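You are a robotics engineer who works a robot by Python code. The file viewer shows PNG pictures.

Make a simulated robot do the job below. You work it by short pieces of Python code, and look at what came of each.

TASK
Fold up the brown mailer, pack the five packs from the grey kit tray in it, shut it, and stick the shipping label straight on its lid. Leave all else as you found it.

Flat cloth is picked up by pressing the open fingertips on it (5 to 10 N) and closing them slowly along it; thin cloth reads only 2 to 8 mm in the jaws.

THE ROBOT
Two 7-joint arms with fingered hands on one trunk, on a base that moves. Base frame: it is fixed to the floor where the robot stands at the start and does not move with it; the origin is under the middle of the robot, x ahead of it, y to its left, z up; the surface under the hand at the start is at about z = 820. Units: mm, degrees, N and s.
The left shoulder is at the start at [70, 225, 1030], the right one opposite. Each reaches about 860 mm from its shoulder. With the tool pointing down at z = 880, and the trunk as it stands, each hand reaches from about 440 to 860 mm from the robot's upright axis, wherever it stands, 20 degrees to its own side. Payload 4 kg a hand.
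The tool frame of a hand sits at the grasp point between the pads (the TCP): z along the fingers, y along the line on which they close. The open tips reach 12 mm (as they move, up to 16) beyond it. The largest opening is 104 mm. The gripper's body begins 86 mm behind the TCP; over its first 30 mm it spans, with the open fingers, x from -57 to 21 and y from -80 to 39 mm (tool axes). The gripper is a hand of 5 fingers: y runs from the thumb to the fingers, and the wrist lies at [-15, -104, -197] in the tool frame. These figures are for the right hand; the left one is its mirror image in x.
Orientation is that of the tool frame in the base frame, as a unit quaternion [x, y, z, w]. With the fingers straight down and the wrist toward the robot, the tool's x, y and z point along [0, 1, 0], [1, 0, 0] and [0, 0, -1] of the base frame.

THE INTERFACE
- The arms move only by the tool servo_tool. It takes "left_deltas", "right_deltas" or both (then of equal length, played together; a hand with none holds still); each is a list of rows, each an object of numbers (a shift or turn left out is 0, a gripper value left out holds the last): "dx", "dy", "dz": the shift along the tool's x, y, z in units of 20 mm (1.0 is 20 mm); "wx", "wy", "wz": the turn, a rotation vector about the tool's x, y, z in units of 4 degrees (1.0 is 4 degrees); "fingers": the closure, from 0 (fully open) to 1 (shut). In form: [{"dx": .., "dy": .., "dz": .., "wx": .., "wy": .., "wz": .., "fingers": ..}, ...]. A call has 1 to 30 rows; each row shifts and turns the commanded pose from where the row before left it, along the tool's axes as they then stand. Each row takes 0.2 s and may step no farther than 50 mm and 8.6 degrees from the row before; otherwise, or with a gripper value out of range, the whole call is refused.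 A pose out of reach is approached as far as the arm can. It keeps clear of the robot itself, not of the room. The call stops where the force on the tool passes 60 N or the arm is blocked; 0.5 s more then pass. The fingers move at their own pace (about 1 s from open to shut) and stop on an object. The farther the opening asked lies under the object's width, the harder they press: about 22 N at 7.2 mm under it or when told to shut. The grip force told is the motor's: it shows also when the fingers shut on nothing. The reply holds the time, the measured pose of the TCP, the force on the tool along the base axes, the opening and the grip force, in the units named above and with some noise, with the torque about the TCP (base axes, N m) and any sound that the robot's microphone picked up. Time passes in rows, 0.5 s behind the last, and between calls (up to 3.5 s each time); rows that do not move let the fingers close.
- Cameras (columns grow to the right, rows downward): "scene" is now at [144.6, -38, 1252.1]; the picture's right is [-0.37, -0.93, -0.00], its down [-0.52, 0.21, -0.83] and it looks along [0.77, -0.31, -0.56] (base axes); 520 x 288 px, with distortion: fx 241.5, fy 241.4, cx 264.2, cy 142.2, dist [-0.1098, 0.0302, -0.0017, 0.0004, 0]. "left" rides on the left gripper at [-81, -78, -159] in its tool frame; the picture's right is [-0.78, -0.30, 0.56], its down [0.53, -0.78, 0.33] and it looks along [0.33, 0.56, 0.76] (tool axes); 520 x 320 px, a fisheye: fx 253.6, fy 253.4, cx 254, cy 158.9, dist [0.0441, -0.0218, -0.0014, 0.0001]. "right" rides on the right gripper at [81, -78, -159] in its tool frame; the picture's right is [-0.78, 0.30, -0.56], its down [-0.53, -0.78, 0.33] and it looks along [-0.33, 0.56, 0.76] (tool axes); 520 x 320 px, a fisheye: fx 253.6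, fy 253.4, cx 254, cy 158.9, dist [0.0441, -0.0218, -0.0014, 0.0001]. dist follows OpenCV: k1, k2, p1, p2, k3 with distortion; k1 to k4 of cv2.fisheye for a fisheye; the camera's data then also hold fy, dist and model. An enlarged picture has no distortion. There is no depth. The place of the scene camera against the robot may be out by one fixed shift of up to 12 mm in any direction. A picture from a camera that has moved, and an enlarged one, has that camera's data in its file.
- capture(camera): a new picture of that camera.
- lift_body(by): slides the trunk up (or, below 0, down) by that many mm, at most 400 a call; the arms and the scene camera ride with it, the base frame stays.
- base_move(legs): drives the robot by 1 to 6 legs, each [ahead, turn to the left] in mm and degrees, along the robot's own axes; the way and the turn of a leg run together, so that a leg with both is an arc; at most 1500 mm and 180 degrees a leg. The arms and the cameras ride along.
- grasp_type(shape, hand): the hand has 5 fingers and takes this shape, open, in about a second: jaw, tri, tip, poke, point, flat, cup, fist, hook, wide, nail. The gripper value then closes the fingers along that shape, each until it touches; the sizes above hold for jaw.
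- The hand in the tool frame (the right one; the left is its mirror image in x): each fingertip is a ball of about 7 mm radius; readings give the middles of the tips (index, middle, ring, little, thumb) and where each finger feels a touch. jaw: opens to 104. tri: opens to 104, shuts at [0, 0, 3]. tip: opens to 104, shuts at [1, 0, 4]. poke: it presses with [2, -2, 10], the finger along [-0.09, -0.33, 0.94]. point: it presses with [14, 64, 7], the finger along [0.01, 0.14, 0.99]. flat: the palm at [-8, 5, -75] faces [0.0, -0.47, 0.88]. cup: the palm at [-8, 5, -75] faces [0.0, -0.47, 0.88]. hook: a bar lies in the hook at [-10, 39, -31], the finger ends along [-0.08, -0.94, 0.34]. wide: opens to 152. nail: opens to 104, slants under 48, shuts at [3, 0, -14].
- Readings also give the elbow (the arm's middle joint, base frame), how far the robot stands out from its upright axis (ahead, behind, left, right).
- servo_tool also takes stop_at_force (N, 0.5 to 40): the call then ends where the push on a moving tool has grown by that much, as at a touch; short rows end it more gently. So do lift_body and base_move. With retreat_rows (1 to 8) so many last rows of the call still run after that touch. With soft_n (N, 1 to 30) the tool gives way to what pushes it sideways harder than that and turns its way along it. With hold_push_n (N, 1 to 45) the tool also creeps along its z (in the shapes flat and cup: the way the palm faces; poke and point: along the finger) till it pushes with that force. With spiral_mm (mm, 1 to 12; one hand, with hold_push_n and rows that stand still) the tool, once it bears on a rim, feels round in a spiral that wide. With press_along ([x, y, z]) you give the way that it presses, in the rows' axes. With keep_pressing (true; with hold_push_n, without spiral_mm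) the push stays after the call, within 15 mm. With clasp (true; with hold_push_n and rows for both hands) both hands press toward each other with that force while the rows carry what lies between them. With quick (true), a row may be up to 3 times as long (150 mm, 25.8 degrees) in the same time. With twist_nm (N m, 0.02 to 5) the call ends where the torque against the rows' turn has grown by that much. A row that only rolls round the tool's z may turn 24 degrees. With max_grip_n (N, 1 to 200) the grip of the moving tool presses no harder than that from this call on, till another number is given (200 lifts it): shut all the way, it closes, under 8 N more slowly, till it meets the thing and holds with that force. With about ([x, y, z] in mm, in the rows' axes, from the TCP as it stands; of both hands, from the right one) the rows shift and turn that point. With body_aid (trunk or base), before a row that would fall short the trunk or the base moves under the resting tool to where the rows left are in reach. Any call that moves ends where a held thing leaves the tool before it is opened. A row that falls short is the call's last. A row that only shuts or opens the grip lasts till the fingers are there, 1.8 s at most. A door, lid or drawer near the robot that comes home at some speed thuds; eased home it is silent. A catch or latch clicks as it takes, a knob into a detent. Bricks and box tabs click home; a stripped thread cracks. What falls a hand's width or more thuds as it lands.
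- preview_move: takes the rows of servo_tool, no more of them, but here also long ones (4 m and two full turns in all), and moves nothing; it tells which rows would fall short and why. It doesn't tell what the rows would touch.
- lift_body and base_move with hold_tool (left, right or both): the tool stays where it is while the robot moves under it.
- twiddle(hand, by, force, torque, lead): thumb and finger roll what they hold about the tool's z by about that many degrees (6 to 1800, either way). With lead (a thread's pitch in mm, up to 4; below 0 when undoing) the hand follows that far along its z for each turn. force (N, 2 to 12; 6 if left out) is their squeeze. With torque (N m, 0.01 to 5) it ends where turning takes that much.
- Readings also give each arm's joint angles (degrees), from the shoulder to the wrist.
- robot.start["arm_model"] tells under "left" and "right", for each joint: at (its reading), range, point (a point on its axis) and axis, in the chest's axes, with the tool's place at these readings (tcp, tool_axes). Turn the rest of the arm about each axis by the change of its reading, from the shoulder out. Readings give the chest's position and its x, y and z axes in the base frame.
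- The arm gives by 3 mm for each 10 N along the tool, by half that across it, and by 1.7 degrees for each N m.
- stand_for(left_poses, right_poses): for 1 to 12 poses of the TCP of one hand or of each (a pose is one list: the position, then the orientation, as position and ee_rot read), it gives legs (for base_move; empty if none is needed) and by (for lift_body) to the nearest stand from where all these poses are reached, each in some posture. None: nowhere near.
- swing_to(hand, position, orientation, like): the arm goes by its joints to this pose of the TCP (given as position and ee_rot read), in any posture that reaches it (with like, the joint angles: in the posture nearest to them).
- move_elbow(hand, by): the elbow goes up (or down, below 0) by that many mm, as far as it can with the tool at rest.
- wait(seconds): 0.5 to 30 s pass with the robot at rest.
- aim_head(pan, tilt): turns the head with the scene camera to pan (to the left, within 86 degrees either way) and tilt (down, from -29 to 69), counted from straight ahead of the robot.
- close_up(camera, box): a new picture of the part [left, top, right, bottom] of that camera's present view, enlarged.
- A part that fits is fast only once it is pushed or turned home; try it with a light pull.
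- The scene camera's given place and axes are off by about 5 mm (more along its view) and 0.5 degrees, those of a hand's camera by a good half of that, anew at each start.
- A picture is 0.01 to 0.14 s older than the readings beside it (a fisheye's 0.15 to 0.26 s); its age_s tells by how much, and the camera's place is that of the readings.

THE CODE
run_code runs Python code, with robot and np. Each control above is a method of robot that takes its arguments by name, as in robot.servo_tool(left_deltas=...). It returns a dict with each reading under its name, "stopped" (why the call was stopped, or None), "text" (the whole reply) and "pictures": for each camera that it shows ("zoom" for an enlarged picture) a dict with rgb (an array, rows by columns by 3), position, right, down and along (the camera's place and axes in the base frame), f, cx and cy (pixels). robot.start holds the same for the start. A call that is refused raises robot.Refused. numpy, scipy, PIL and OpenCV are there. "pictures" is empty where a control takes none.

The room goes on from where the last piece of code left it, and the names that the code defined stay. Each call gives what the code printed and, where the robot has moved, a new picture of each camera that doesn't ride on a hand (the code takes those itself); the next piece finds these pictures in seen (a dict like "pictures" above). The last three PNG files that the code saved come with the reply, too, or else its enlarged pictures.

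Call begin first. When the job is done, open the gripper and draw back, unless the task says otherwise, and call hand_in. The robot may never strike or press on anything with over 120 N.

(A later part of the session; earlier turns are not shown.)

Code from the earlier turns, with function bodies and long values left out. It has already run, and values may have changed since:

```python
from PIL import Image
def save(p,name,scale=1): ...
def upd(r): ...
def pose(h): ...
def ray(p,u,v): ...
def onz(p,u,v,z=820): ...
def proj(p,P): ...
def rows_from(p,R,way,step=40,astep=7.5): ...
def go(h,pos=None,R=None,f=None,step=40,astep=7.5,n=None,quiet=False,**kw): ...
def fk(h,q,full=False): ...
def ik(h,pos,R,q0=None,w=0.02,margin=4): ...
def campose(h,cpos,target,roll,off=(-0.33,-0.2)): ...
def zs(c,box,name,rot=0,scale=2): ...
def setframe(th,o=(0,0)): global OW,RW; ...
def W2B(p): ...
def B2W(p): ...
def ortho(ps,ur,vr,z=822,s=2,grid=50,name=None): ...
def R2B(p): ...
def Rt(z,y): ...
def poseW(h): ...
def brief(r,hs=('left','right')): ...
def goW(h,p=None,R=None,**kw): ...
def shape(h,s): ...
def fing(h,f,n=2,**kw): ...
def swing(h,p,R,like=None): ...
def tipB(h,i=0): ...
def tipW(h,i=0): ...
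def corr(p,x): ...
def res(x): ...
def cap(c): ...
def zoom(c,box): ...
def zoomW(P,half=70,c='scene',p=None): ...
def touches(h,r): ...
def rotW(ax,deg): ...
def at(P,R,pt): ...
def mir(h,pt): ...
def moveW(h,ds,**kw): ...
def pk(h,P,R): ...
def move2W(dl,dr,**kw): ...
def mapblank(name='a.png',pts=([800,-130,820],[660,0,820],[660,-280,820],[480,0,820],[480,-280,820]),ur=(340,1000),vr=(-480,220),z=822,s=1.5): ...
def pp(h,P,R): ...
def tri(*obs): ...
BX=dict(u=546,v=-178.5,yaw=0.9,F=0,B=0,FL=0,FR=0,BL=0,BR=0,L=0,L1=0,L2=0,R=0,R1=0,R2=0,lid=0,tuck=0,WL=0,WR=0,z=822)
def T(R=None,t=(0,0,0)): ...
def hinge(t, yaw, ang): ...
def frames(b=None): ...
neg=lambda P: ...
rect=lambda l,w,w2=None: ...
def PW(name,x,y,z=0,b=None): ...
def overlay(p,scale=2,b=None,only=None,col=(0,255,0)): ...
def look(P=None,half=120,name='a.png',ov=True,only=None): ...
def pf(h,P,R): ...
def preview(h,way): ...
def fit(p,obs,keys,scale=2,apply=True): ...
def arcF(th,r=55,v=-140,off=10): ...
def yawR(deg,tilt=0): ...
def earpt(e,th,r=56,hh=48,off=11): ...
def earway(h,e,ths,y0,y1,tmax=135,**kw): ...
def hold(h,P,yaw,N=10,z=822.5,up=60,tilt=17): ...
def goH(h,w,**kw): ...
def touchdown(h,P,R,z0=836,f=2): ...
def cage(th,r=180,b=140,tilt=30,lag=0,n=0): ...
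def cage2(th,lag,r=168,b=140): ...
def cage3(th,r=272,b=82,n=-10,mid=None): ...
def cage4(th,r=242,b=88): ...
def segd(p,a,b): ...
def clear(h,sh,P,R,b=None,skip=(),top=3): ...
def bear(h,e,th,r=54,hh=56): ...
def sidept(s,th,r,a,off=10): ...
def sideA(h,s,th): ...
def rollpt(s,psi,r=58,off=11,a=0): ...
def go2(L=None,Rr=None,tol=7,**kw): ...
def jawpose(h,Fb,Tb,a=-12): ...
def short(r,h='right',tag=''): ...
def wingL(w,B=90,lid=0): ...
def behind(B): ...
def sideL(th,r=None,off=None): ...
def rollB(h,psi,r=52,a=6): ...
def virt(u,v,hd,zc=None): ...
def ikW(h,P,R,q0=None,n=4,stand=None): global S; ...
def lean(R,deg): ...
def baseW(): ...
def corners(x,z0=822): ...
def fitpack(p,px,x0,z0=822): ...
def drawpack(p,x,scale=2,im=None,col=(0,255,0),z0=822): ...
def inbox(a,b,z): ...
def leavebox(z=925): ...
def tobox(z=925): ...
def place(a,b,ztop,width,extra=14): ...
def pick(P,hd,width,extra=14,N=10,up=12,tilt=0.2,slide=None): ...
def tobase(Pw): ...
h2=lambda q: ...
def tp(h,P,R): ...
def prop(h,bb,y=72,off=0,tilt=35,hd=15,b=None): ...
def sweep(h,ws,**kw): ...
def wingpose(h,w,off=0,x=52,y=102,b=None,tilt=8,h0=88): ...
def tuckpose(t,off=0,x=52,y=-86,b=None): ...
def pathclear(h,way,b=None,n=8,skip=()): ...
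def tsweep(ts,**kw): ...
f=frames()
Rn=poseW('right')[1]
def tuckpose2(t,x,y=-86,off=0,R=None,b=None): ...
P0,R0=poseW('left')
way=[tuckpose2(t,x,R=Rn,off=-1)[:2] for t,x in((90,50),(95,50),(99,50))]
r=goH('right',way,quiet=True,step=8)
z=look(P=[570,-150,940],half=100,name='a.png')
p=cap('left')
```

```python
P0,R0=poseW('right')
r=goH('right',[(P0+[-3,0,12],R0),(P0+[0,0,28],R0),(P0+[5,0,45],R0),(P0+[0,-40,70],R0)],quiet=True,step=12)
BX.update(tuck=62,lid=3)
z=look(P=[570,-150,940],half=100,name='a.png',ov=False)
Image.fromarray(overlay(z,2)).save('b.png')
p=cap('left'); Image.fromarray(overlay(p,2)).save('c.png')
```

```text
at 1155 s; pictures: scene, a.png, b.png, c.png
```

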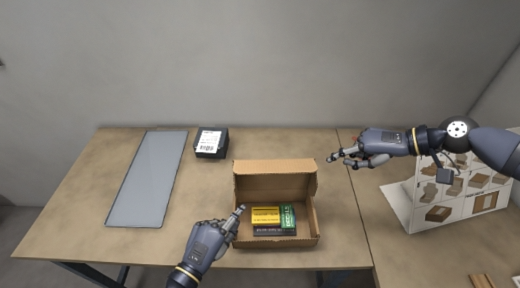

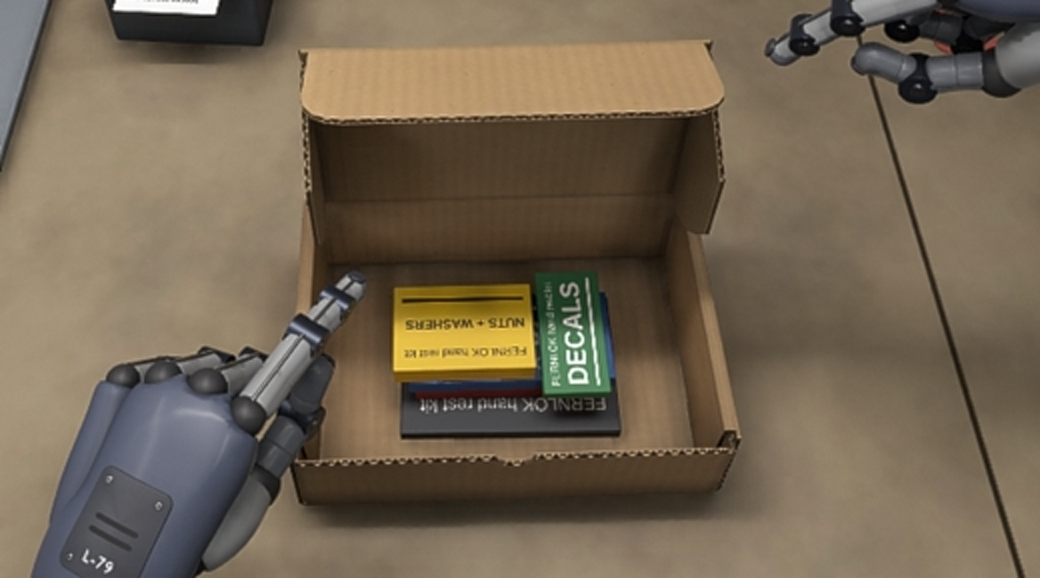

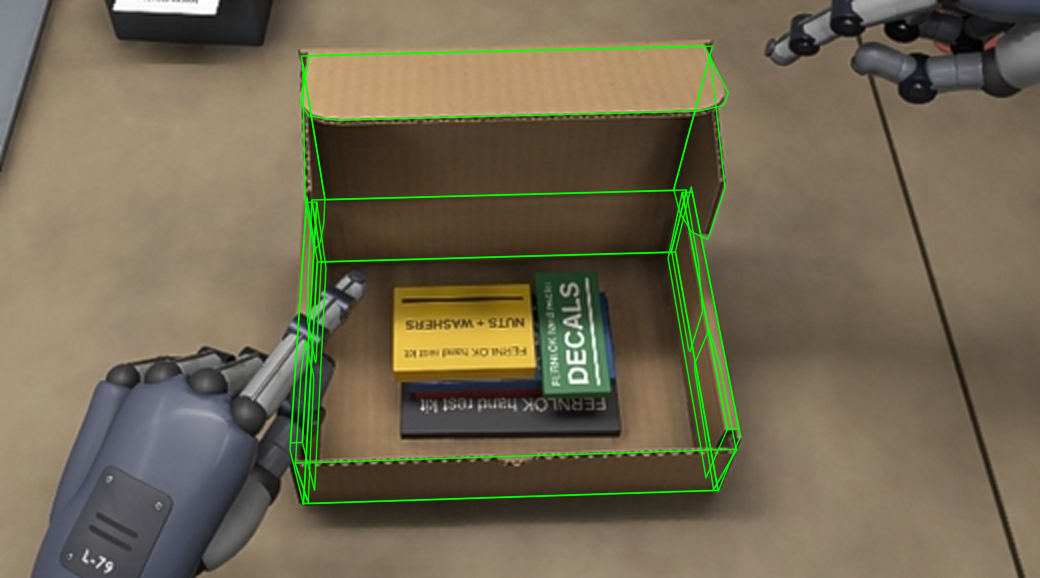

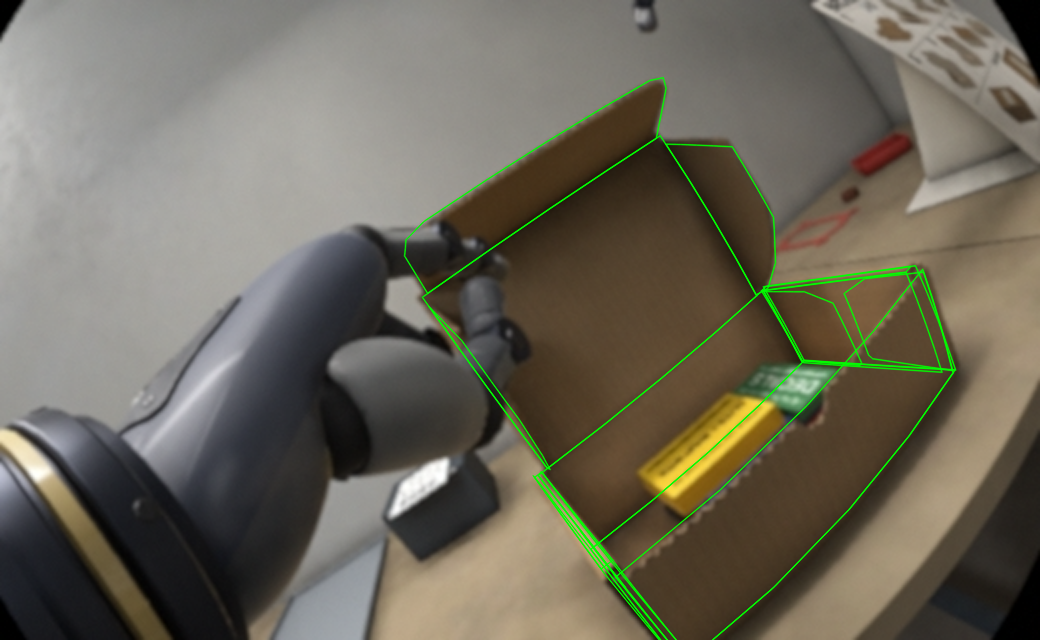

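```python
BX.update(tuck=63,lid=2.3)
def lidpose(l,off=0,x=142,y=30,b=None):
    b=dict(b or BX); b['lid']=l
    R=yawR(b['yaw']-88+0.25*max(0,l-10),8+0.1*l)
    return tp('left',PW('lid',x,y,-9.5-off,b=b),R),R,b
def tuckpose3(l,t,off=0,x=52,y=-30,hd=35,tilt=45):
    b=dict(BX,lid=l,tuck=t); R=yawR(b['yaw']+hd,tilt)
    return tp('right',PW('tuck',x,y,-9.5-off,b=b),R),R,b
q=None
for l in (2,15,30,45,56,70,90):
    P,R,b=lidpose(l); k=ikW('left',P,R,q0=q,n=1); q=k[0]; print(l,P,clear('left','point',P,R,b),k)
q=None
for l,t in ((55,60),(55,80),(55,100),(62,100),(67,100)):
    P,R,b=tuckpose3(l,t); k=ikW('right',P,R,q0=q,n=1); q=k[0]; print(l,t,P,clear('right','point',P,R,b),k,'wrist',P+R.apply([-15,-104,-197]),'tuck tip',tobase(PW('tuck',73,0,-2.5,b=b))-[0,0,822],'wall',tobase(PW('F',78,0,0.5))-[0,0,822])
Pl,Rl,_=lidpose(2.3,off=8)
Lw=[([480,60,1030],yawR(-45,35)),([600,100,1070],yawR(-75,15)),(Pl+[5,110,40],Rl),(Pl+[5,20,35],Rl),(Pl,Rl)]
preview('left',Lw); pathclear('left',Lw)
```

```text
2 [ 664.4  -48.7 1033.6] [(-4.8, 'thip', 'tuck'), (-4.7, 'thip', 'lid'), (-0.1, 'dip1', 'lid')] (array([ 71.,  24., -82.,  65., -65.,  57., 115.]), 0.0, 0.0, 47)
15 [ 631.   -50.  1029.2] [(-2.9, 'thip', 'lid'), (-2.8, 'thip', 'tuck'), (2.6, 'th', 'tuck')] (array([ 69.,  30., -83.,  76., -67.,  52., 120.]), 0.0, 0.0, 52)
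30 [ 591.9  -51.3 1015.3] [(-2.1, 'thip', 'lid'), (-2.0, 'thip', 'tuck'), (5.1, 'th', 'tuck')] (array([ 67.,  36., -86.,  88., -73.,  43., 129.]), 0.0, 0.0, 43)
45 [557.1 -52.7 992.8] [(-0.6, 'thip', 'lid'), (-0.6, 'thip', 'tuck'), (6.7, 'thmcp', 'lid')] (array([ 64.,  40., -89.,  97., -80.,  34., 136.]), 0.0, 0.0, 36)
56 [535.6 -53.8 971.6] [(1.0, 'thip', 'lid'), (1.0, 'thip', 'tuck'), (8.0, 'thmcp', 'lid')] (array([ 61.,  42., -91., 100., -86.,  28., 142.]), 0.0, 0.0, 30)
70 [514.5 -55.1 940.1] [(3.8, 'thip', 'lid'), (3.8, 'thip', 'tuck'), (9.9, 'dip1', 'lid')] (array([ 56.,  43., -93., 102., -96.,  21., 149.]), 0.0, 0.0, 23)
90 [498.  -56.9 889.9] [(6.0, 'thip', 'F'), (9.2, 'thip', 'lid'), (9.2, 'thip', 'tuck')] (array([  45.,   43.,  -89.,   99., -109.,   15.,  156.]), 0.0, 0.0, 16)
55 60 [ 449.8 -217.2  929. ] [(3.3, 'pip3', 'tuck'), (5.9, 'pip2', 'tuck'), (7.9, 'dip1', 'tuck')] (array([ 16.,  58., -87., 114.,  92.,  48., -54.]), 0.0, 0.0, 30) wrist [ 289.6 -358.1  994.7] tuck tip [-115.1    0.   135.8] wall [-87.1   0.   77.7]
55 80 [ 457.6 -216.8  912.4] [(9.9, 'pip3', 'tuck'), (10.1, 'dip1', 'tuck'), (13.5, 'pip2', 'tuck')] (array([ 16.,  56., -87., 110.,  90.,  48., -51.]), 0.0, 0.0, 34) wrist [ 297.4 -357.8  978.1] tuck tip [-101.1    0.   114.7] wall [-87.1   0.   77.7]
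55 100 [ 470.6 -216.3  899.4] [(10.8, 'dip1', 'tuck'), (15.2, 'pip3', 'tuck'), (18.5, 'pip4', 'tuck')] (array([ 17.,  54., -87., 106.,  89.,  47., -48.]), 0.0, 0.0, 38) wrist [ 310.4 -357.2  965.2] tuck tip [-80.6   0.   99.6] wall [-87.1   0.   77.7]
62 100 [ 466.4 -216.5  879.9] [(10.7, 'dip1', 'tuck'), (14.5, 'pip3', 'F'), (15.8, 'pip4', 'F')] (array([ 17.,  52., -88., 102.,  86.,  48., -46.]), 0.0, 0.0, 42) wrist [ 306.2 -357.4  945.6] tuck tip [-82.1   0.   79.9] wall [-87.1   0.   77.7]
67 100 [ 464.9 -216.6  865.6] [(6.7, 'dip1', 'F'), (6.9, 'pip3', 'F'), (8.3, 'pip4', 'F')] (array([ 16.,  50., -89.,  99.,  85.,  49., -43.]), 0.0, 0.0, 45) wrist [ 304.7 -357.5  931.4] tuck tip [-81.7   0.   65.8] wall [-87.1   0.   77.7]
every row is in reach
left fingertips at the last pose, as now bent (base frame): [[596.0, -311.0, 1042.0], [636.0, -241.0, 1088.0], [652.0, -242.0, 1094.0], [664.0, -243.0, 1098.0], [601.0, -276.0, 1064.0]]
left [(74.0, 'dip1', 'WL'), (71.2, 'dip1', 'tuck'), (52.8, 'dip1', 'lid'), (32.4, 'thip', 'tuck'), (2.3, 'thip', 'lid')]
at 1155 s; pictures: scene
```

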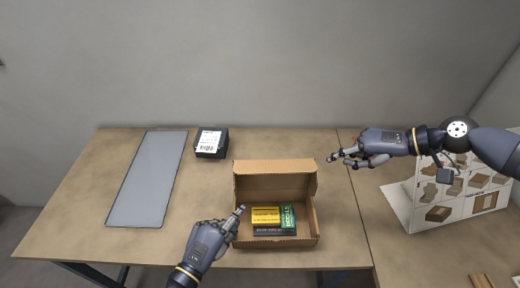

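```python
def lidpose(l,off=0,x=143,y=45,b=None):
    b=dict(b or BX); b['lid']=l
    R=yawR(b['yaw']-90+0.25*max(0,l-25),-4+0.12*max(0,l))
    return tp('left',PW('lid',x,y,-9.5-off,b=b),R),R,b
q=None; ok=True
for l in (2,15,30,45,56,70,90):
    P,R,b=lidpose(l); k=ikW('left',P,R,q0=q,n=1); q=k[0]; c=clear('left','point',P,R,b); print(l,P,c,k); ok&=c[0][0]>-1.5
Pl,Rl,_=lidpose(2.3,off=8)
Lw=[([480,60,1030],yawR(-45,35)),([600,100,1070],yawR(-75,10)),(Pl+[5,100,40],Rl),(Pl+[5,20,35],Rl),(Pl,Rl)]
preview('left',Lw); pathclear('left',Lw)
if ok:
    goH('left',Lw,quiet=True,step=35)
    for ls in ([0,4,8,12,16],[20,24,28,32]):
        r=goH('left',[lidpose(l)[:2] for l in ls],quiet=True,step=8); brief(r,('left',))
    BX['lid']=32
    z=look(P=[570,-150,940],half=100,name='a.png')
    p=cap('right'); Image.fromarray(overlay(p,2)).save('b.png')
```

```text
2 [ 666.   -33.8 1047.7] [(1.0, 'dip1', 'lid'), (1.3, 'dip1', 'tuck'), (5.7, 'thip', 'tuck')] (array([ 78.,  22., -89.,  65., -71.,  63., 122.]), 0.0, 0.0, 45)
15 [ 633.7  -35.  1043. ] [(4.1, 'dip1', 'lid'), (4.5, 'dip1', 'tuck'), (7.9, 'thip', 'tuck')] (array([ 77.,  27., -89.,  75., -72.,  59., 126.]), 0.0, 0.0, 46)
30 [ 597.   -36.1 1028.7] [(7.3, 'dip1', 'lid'), (7.8, 'dip1', 'tuck'), (10.1, 'thip', 'lid')] (array([ 75.,  32., -91.,  85., -75.,  53., 132.]), 0.0, 0.0, 40)
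45 [ 562.   -36.8 1005.6] [(9.7, 'dip1', 'lid'), (10.4, 'dip1', 'tuck'), (11.2, 'thip', 'lid')] (array([ 72.,  37., -93.,  94., -81.,  45., 139.]), 0.0, 0.0, 33)
56 [540.2 -37.3 984. ] [(11.1, 'dip1', 'lid'), (12.1, 'dip1', 'tuck'), (12.2, 'thip', 'lid')] (array([ 69.,  39., -95.,  99., -87.,  40., 145.]), 0.0, 0.0, 27)
70 [518.8 -38.  951.9] [(12.3, 'dip1', 'lid'), (13.7, 'thip', 'lid'), (14.0, 'dip1', 'tuck')] (array([ 65.,  41., -97., 101., -94.,  33., 151.]), 0.0, 0.0, 21)
90 [501.9 -39.  900.8] [(13.0, 'dip1', 'lid'), (16.2, 'dip1', 'tuck'), (16.4, 'thip', 'F')] (array([  57.,   41.,  -97.,  100., -104.,   25.,  157.]), 0.0, 0.0, 15)
every row is in reach
left fingertips at the last pose, as now bent (base frame): [[599.0, -297.0, 1043.0], [639.0, -239.0, 1104.0], [655.0, -242.0, 1110.0], [667.0, -244.0, 1114.0], [605.0, -267.0, 1072.0]]
left [(74.0, 'dip1', 'WL'), (68.8, 'dip1', 'tuck'), (55.4, 'dip1', 'lid'), (36.1, 'dip1', 'tuck'), (8.8, 'dip1', 'lid')]
t=1162.0 stop=
  left W=[ 634.4  -35.4 1046.2] F=[ 1.  -1.7 -0.1] T=[0.01, 0.0, 0.07] open=95.9 g=0.2
  | left_touch: [[-19.6, 62.7, 1.8], -, -, -, -]
t=1164.1 stop=
  left W=[ 589.   -35.9 1024.9] F=[1.5 0.6 1.4] T=[-0.07, -0.0, 0.12] open=0.0 g=0.0
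  | left_touch: [[-18.3, 67.6, 4.6], -, -, -, -]
at 1164 s; pictures: scene, a.png, b.png
```

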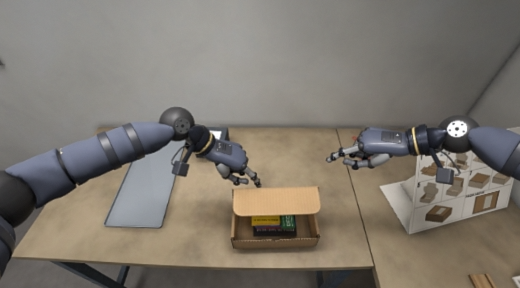

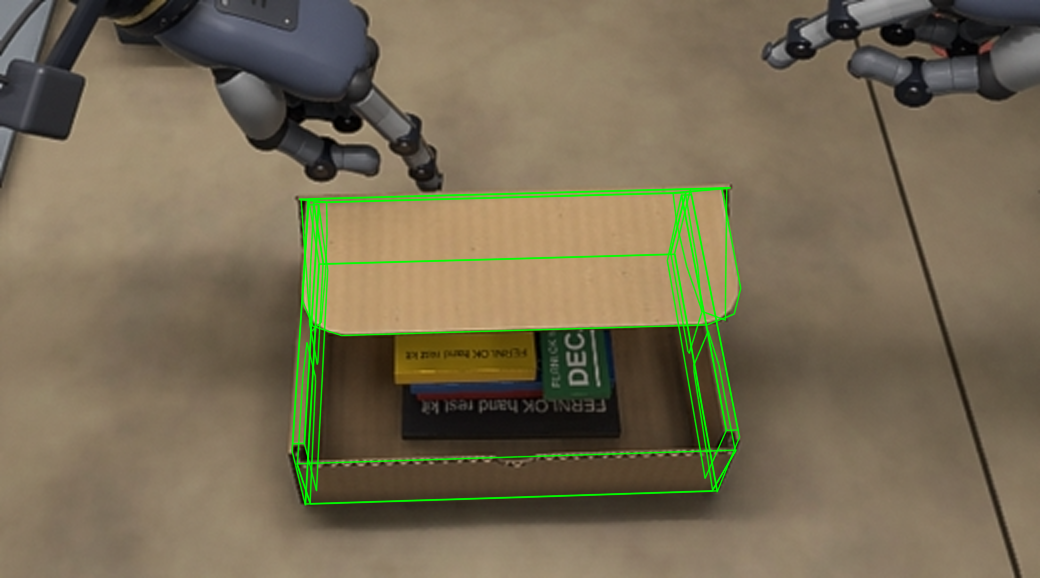

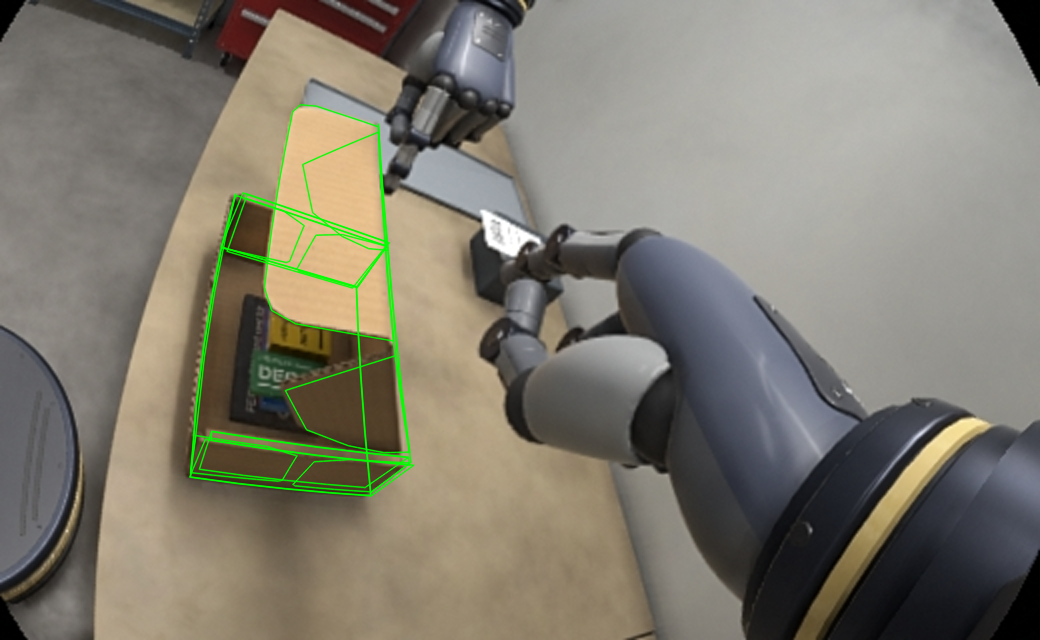

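```python
r=goH('left',[lidpose(l,x=141)[:2] for l in (36,40,44,48,52,55)],quiet=True,step=8,stop_at_force=3); brief(r,('left',))
BX['lid']=55
z=look(P=[570,-150,920],half=90,name='a.png',ov=False)
p=cap('right'); save(p,'b.png',2)
p=cap('left'); save(p,'c.png',2)
```

```text
t=1167.1 stop=
  left W=[541.5 -38.5 982.9] F=[ 1.5 -0.6  0.4] T=[-0.04, 0.01, 0.11] open=95.9 g=0.1
  | left_touch: [[-18.2, 66.3, 4.7], -, -, -, -]
at 1167 s; pictures: scene, a.png, b.png, c.png
```

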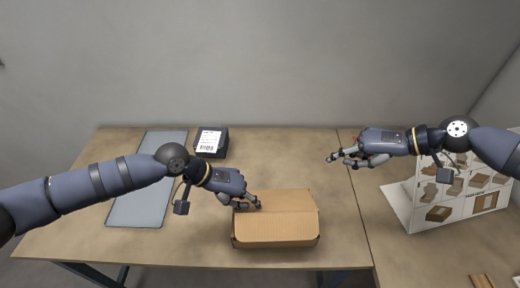

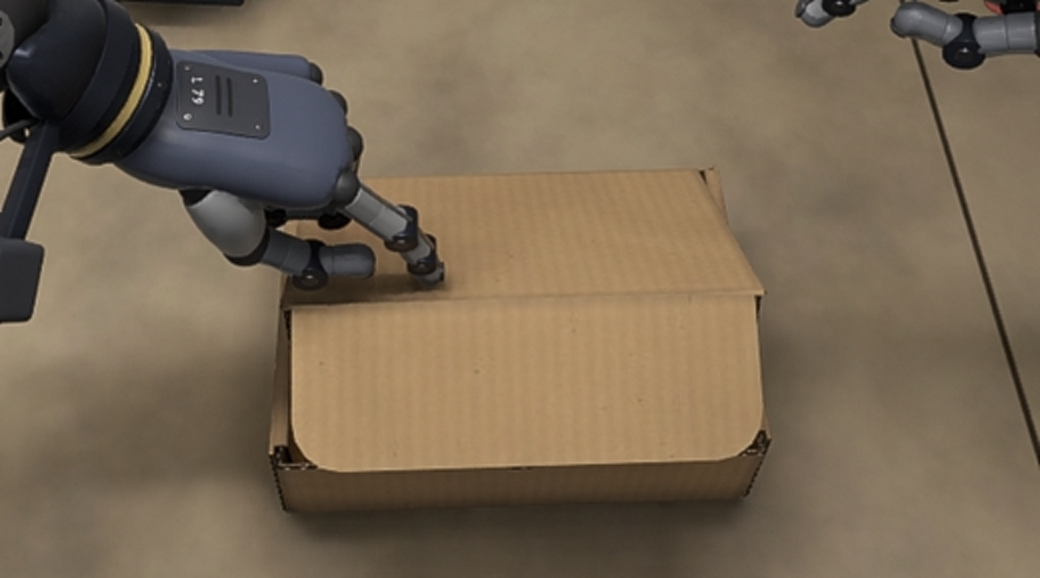

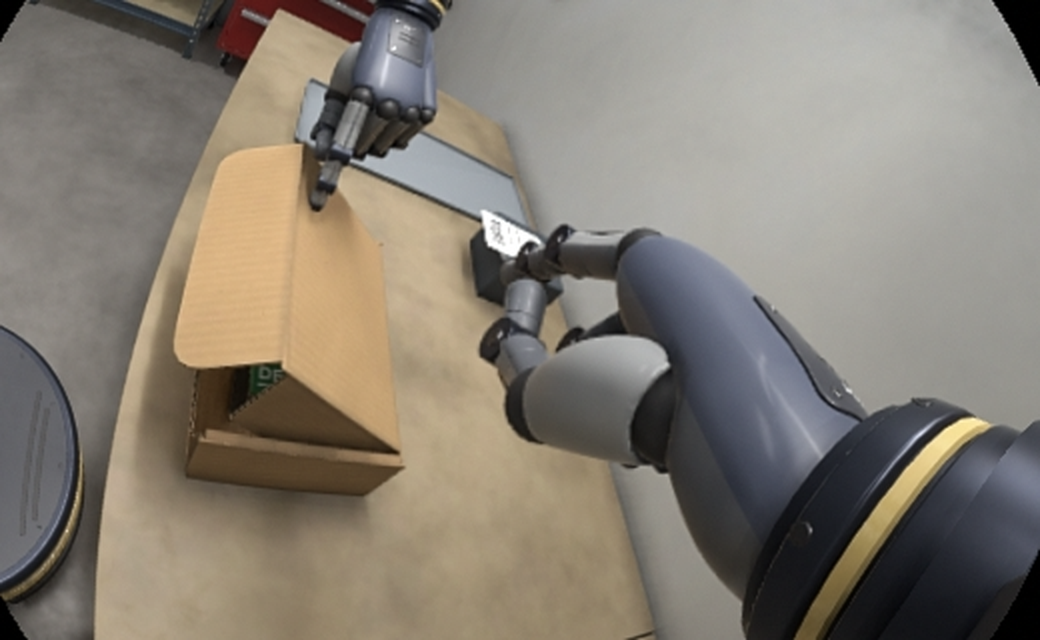

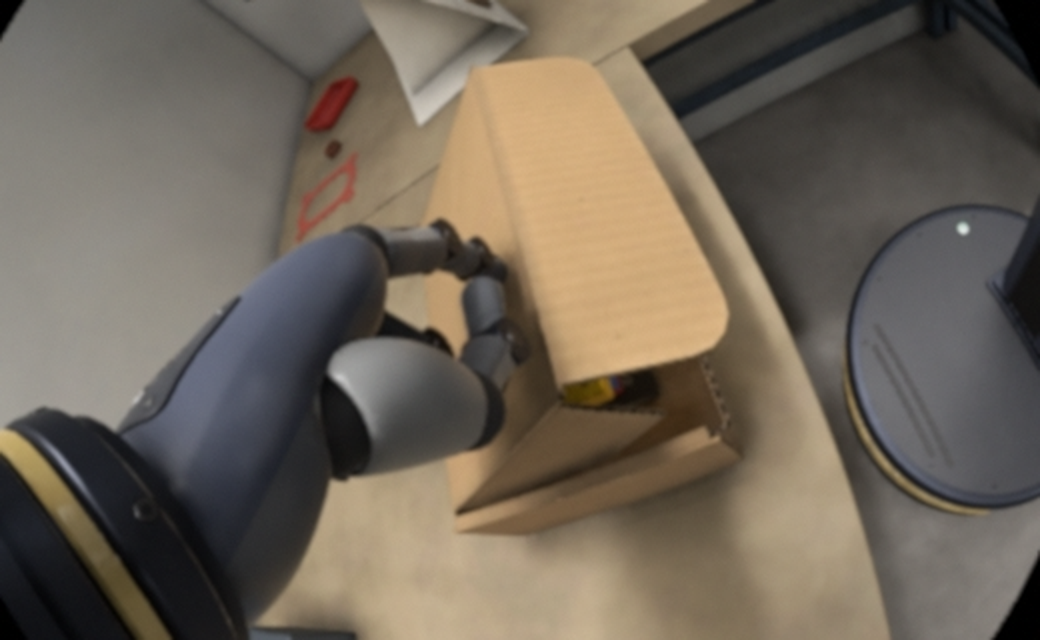

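```python
kw=dict(x=50,y=-10,hd=35,tilt=42)
Pt,Rt3,_=tuckpose3(55,63,off=12,**kw)
Rr=[([520,-350,1050],yawR(60,25)),(Pt+[-15,-50,40],Rt3),(Pt+[-10,0,15],Rt3),(Pt,Rt3)]
preview('right',Rr); pathclear('right',Rr)
goH('right',Rr,quiet=True,step=30)
r=goH('right',[tuckpose3(55,t,**kw)[:2] for t in (62,70,78,86)],quiet=True,step=6); brief(r)
r=goH('right',[tuckpose3(55,t,**kw)[:2] for t in (92,97,102)],quiet=True,step=4); brief(r)
BX['tuck']=102
z=look(P=[570,-150,920],half=90,name='a.png')
p=cap('left'); save(p,'b.png',2); Image.fromarray(overlay(p,2,only=['F','tuck','lid','base'])).save('c.png')
```

```text
every row is in reach
right fingertips at the last pose, as now bent (base frame): [[399.0, -299.0, 981.0], [322.0, -350.0, 978.0], [322.0, -367.0, 980.0], [323.0, -379.0, 983.0], [359.0, -309.0, 981.0]]
right [(99.1, 'dip1', 'lid'), (62.5, 'dip2', 'tuck'), (35.3, 'dip3', 'tuck'), (18.6, 'dip3', 'tuck')]
t=1173.8 stop=
  left W=[541.2 -38.2 983.1] F=[ 0.4  0.3 -0.2] T=[-0.05, -0.01, -0.04] open=0.0 g=0.0
  right W=[ 458.6 -198.8  911.6] F=[-2.9 -0.6  1.4] T=[0.05, -0.18, 0.1] open=0.0 g=0.0
  | right_touch: [[11.2, 69.7, 5.3], -, -, -, -]
t=1175.3 stop=
  left W=[540.9 -38.1 983.1] F=[0.3 0.2 0.1] T=[0.02, -0.03, 0.0] open=0.0 g=0.0
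  right W=[ 468.4 -198.3  901.8] F=[-3.7 -0.9  2.2] T=[0.11, -0.25, 0.19] open=95.9 g=0.0
  | right_touch: [[11.5, 67.9, 5.1], -, -, -, -]
at 1175 s; pictures: scene, a.png, b.png, c.png
```

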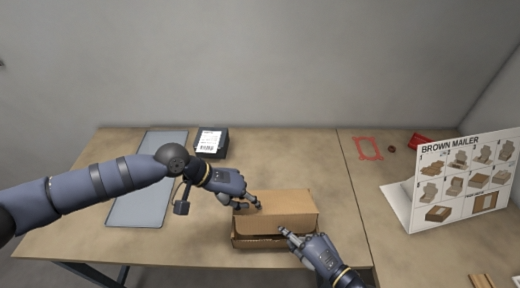

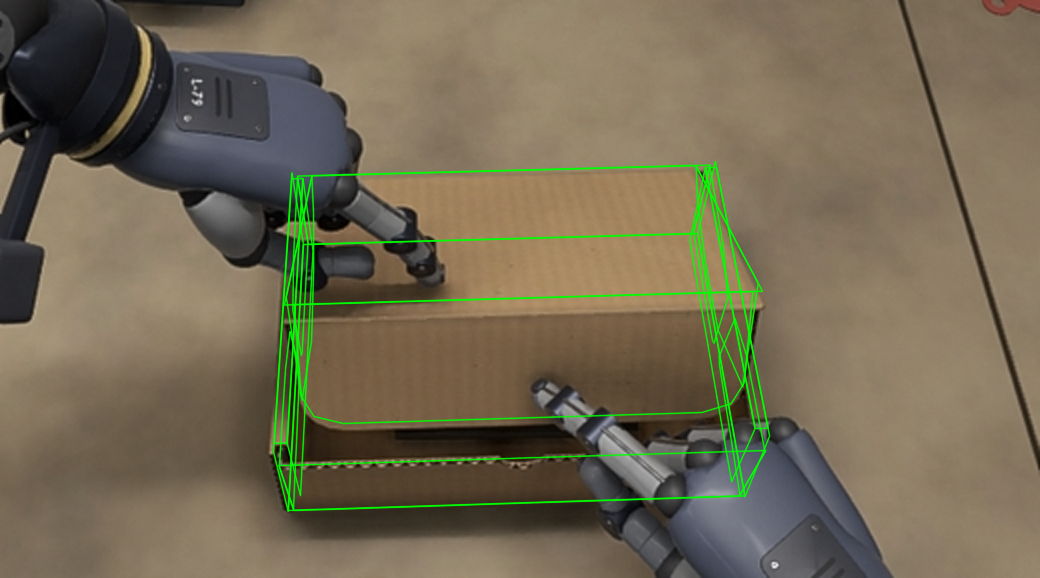

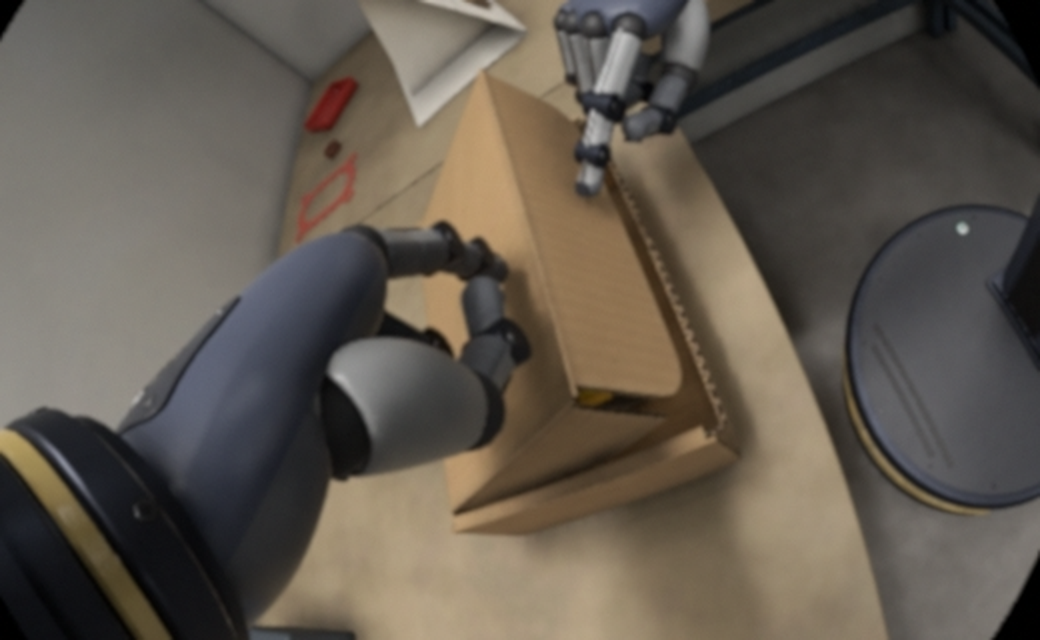

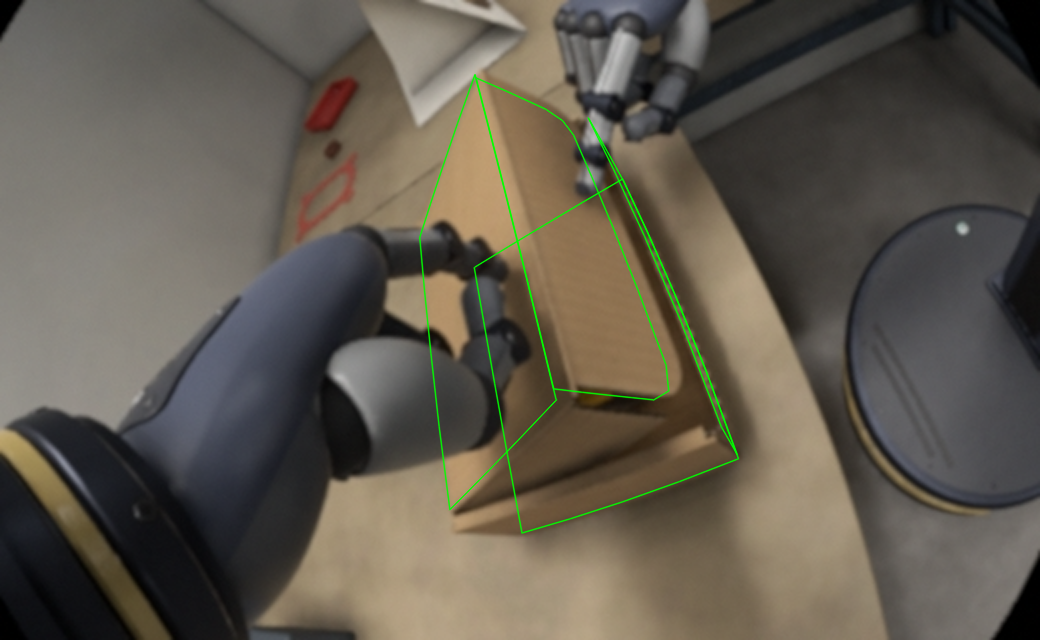

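```python
fit(z,[('lid',155,112,286,320),('lid',155,-112,763,305),('tuck',73,88,345,429),('tuck',73,-88,700,419),('F',78,120.5,742+20,452),('F',78,-120.5,281,465),('lid',155,112,574,399,p),('lid',155,-112,485,75,p),('tuck',55,107.5,660,396,p),('tuck',73,88,681,370,p),('F',78,-120.5,726,424,p)],['F','lid','tuck'])
print('tuck tip',tobase(PW('tuck',73,0,-2.5))-[0,0,822],'wall',tobase(PW('F',78,0,0.5))-[0,0,822])
f=frames()
for h,k in(('right','tuck'),('left','lid')): print(h,np.linalg.solve(f[k],np.r_[tipW(h),1])[:3])
p2=cap('right'); save(p2,'a.png',2)
zz=zoom('left',[270,130,400,250]); save(zz,'b.png',2)
```

```text
{'F': 84.0, 'lid': 57.7, 'tuck': 101.2} res [-1.3 -1.3 -1.6 -0.1 -1.4  3.4  0.3  2.4  3.6  0.2 -2.6  2.4 -0.6  0.6  0.2  1.6  2.9  5.  -7.7 -2.5 -3.   1.5]
tuck tip [-80.1   0.   91.4] wall [-88.2   0.   77.6]
right [ 43.4 -12.  -10.5]
left [141.7  44.5 -13.5]
at 1175 s; pictures: a.png, b.png
```

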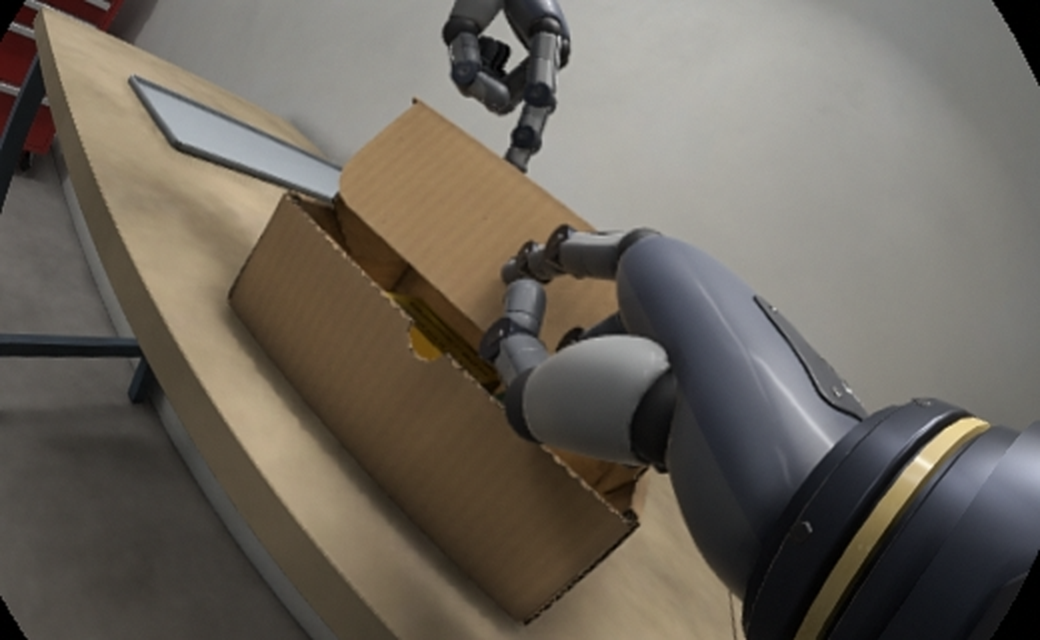

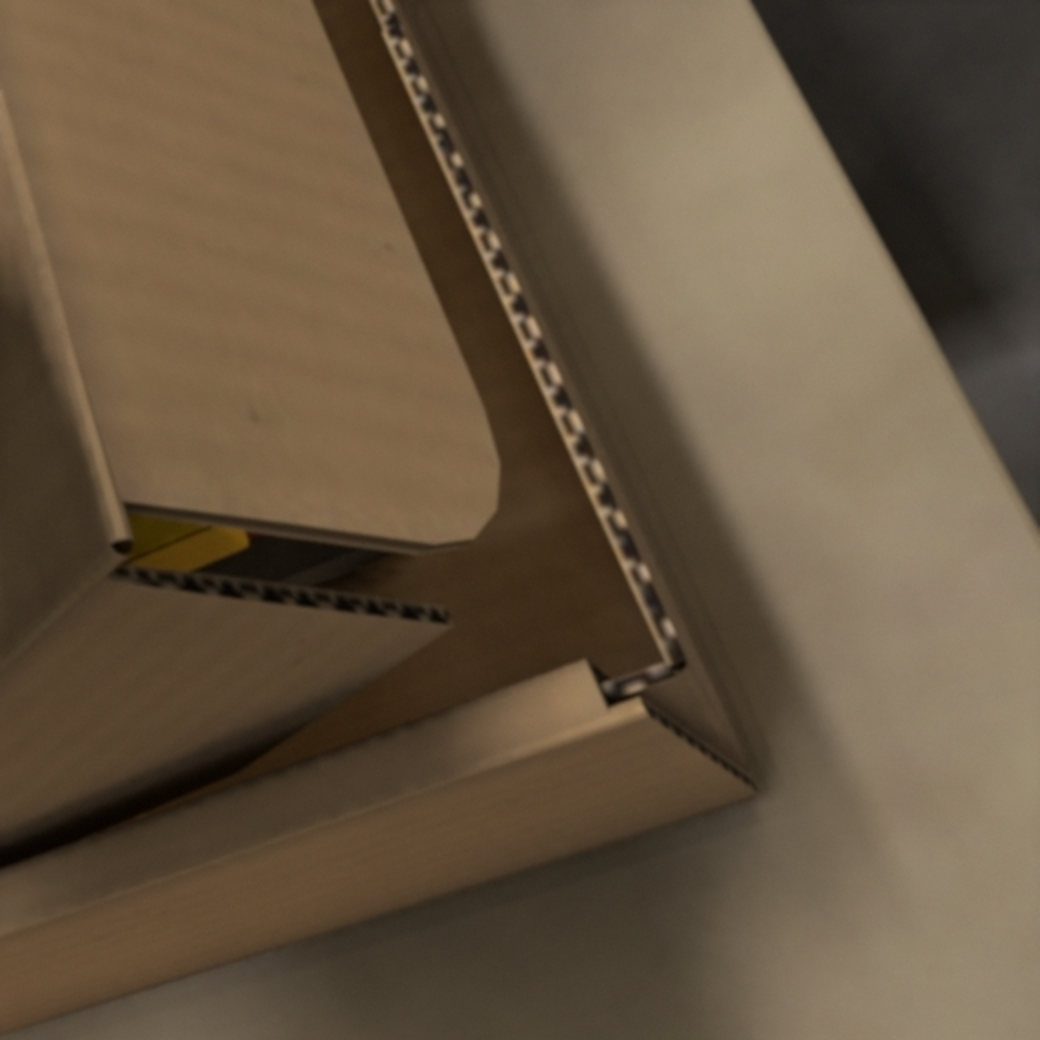

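```python
kw=dict(x=44,y=-12,hd=35,tilt=42,off=0)
ls=(60,62,64,66,68,69.5)
print([clear('right','point',*tuckpose3(l,101.5,**kw))[0] for l in ls])
r=go2([lidpose(l,x=141)[:2] for l in ls],[tuckpose3(l,101.5,**kw)[:2] for l in ls],step=6,stop_at_force=4)
BX['lid']=69.5
z=look(P=[570,-150,920],half=90,name='a.png')
p=cap('left'); save(p,'b.png',2)
p2=cap('right'); save(p2,'c.png',2)
```

```text
[(11.8, 'dip1', 'tuck'), (11.7, 'dip1', 'tuck'), (11.6, 'dip1', 'tuck'), (11.5, 'dip1', 'tuck'), (8.8, 'pip3', 'F'), (6.5, 'pip3', 'F')]
t=1178.1 stop=
  left W=[522.7 -38.  952.8] F=[ 0.6 -0.1  0.4] T=[0.01, 0.03, 0.0] open=0.0 g=0.2
  right W=[ 462.9 -198.6  869.1] F=[-3.7  0.2  2. ] T=[0.05, -0.19, 0.12] open=95.9 g=0.1
  | right_touch: [[11.1, 68.3, 5.9], -, -, -, -]
at 1178 s; pictures: scene, a.png, b.png, c.png
```

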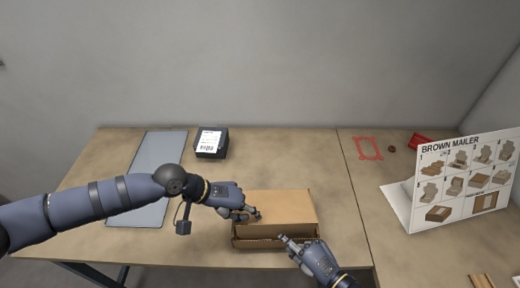

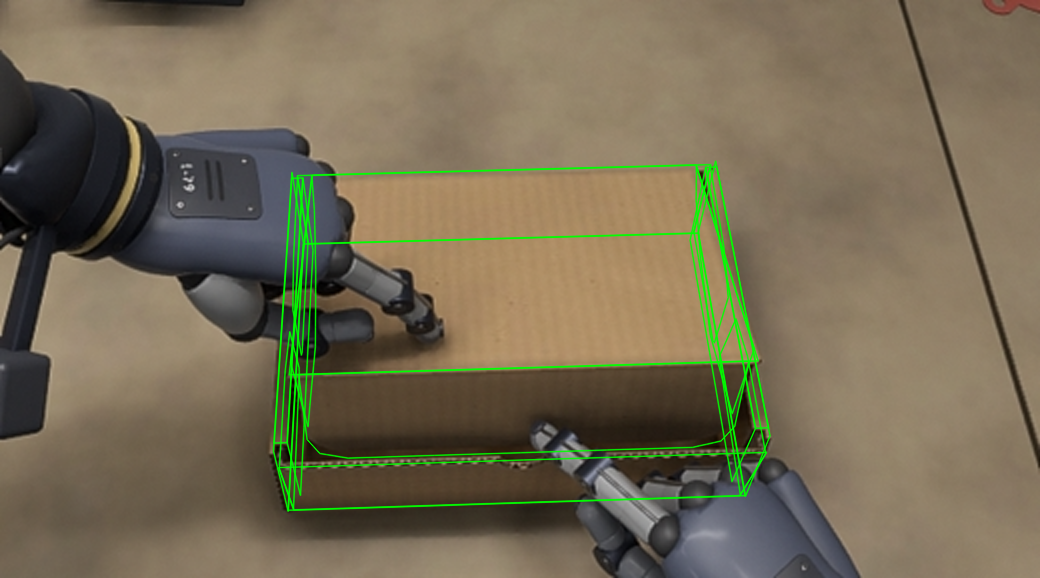

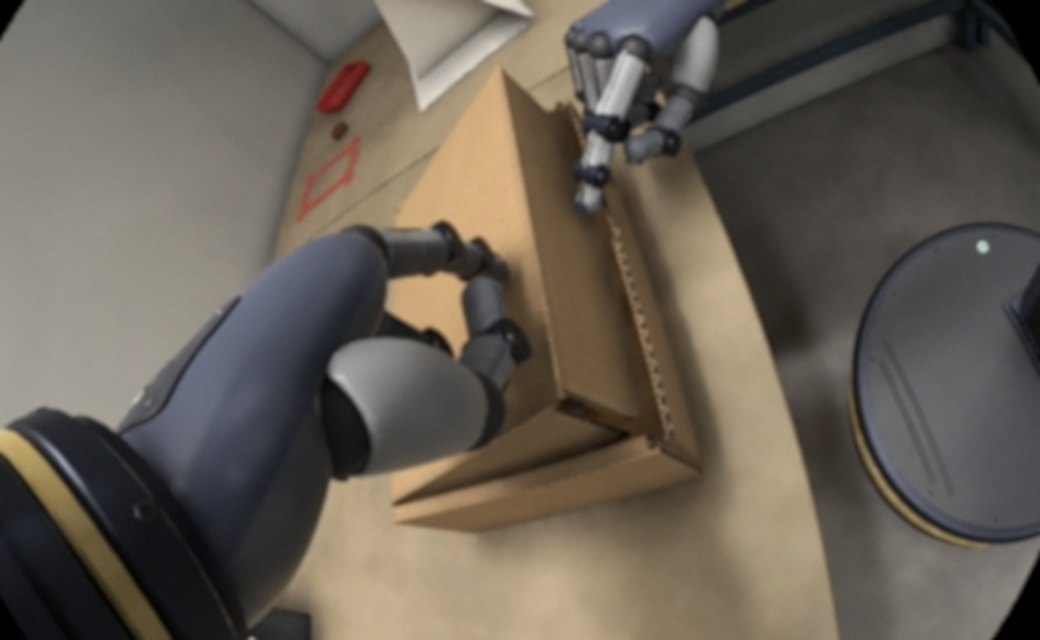

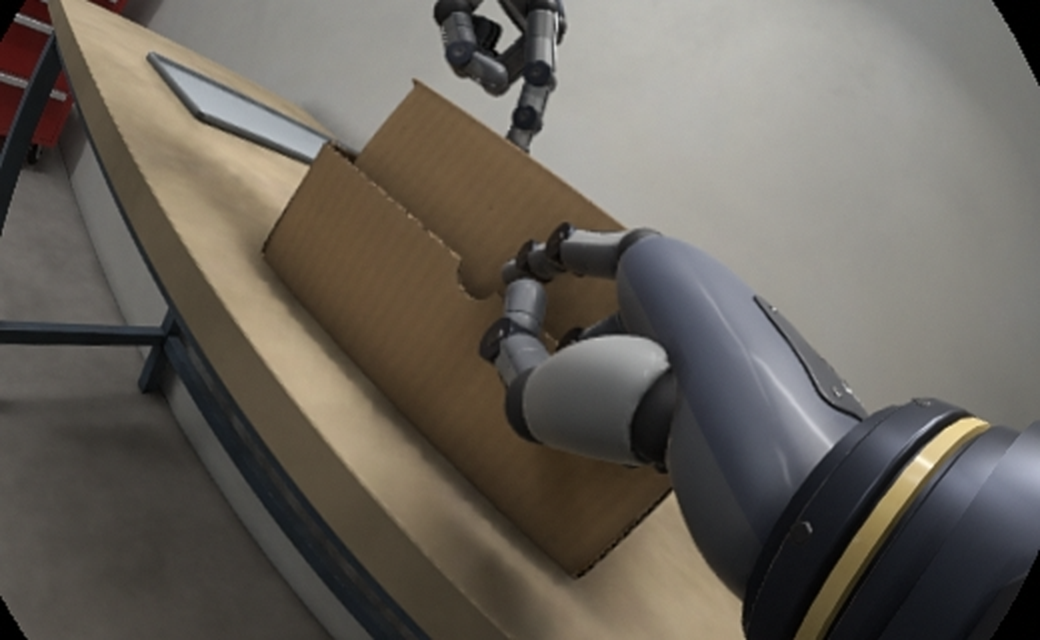

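```python
P0,R0=poseW('right')
r=go2([lidpose(70.5,x=141)[:2],lidpose(71.5,x=141)[:2],lidpose(72,x=141)[:2]],[(P0+[-6,0,1],R0),(P0+[-18,0,6],R0),(P0+[-40,-30,30],R0)],step=8)
r=goH('left',[lidpose(l,x=139,y=35)[:2] for l in (75,78,81,84)],quiet=True,step=6,stop_at_force=6); brief(r,('left',))
r=goH('left',[lidpose(l,x=138,y=33)[:2] for l in (86,88,90,91.5,93)],quiet=True,step=3,stop_at_force=4); brief(r,('left',)); print(tipW('left'))
BX.update(lid=90,tuck=88)
z=look(P=[570,-150,900],half=80,name='a.png',ov=False)
p=cap('left'); save(p,'b.png',2)
p2=cap('right'); save(p2,'c.png',2)
```

```text
t=1180.4 stop=
  left W=[518.1 -40.  946.1] F=[ 0.8 -0.1  1.5] T=[-0.1, -0.0, 0.08] open=95.7 g=0.1
  right W=[ 423.9 -227.7  897.6] F=[-0.   0.7 -0.8] T=[0.06, 0.01, 0.01] open=0.0 g=0.1
  | left_touch: [[-16.8, 64.6, 4.8], -, -, -, -]
t=1182.6 stop=
  left W=[508.5 -48.  915.4] F=[-0.3 -0.4  1.9] T=[-0.08, 0.02, 0.02] open=95.7 g=0.0
  | left_touch: [[-13.7, 64.2, 3.2], -, -, -, -]
t=1185.6 stop=stopped in row 11 (left hand): the force on the tool changed by as much as was asked; the commanded pose now l
  left W=[507.4 -49.8 895.2] F=[-1.1  1.2  3.1] T=[-0.25, -0.03, 0.0] open=0.1 g=0.0
  | left_touch: [[-14.7, 62.8, 4.8], -, -, -, -]
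[ 514.3 -112.2  903.5]
at 1186 s; pictures: scene, a.png, b.png, c.png
```

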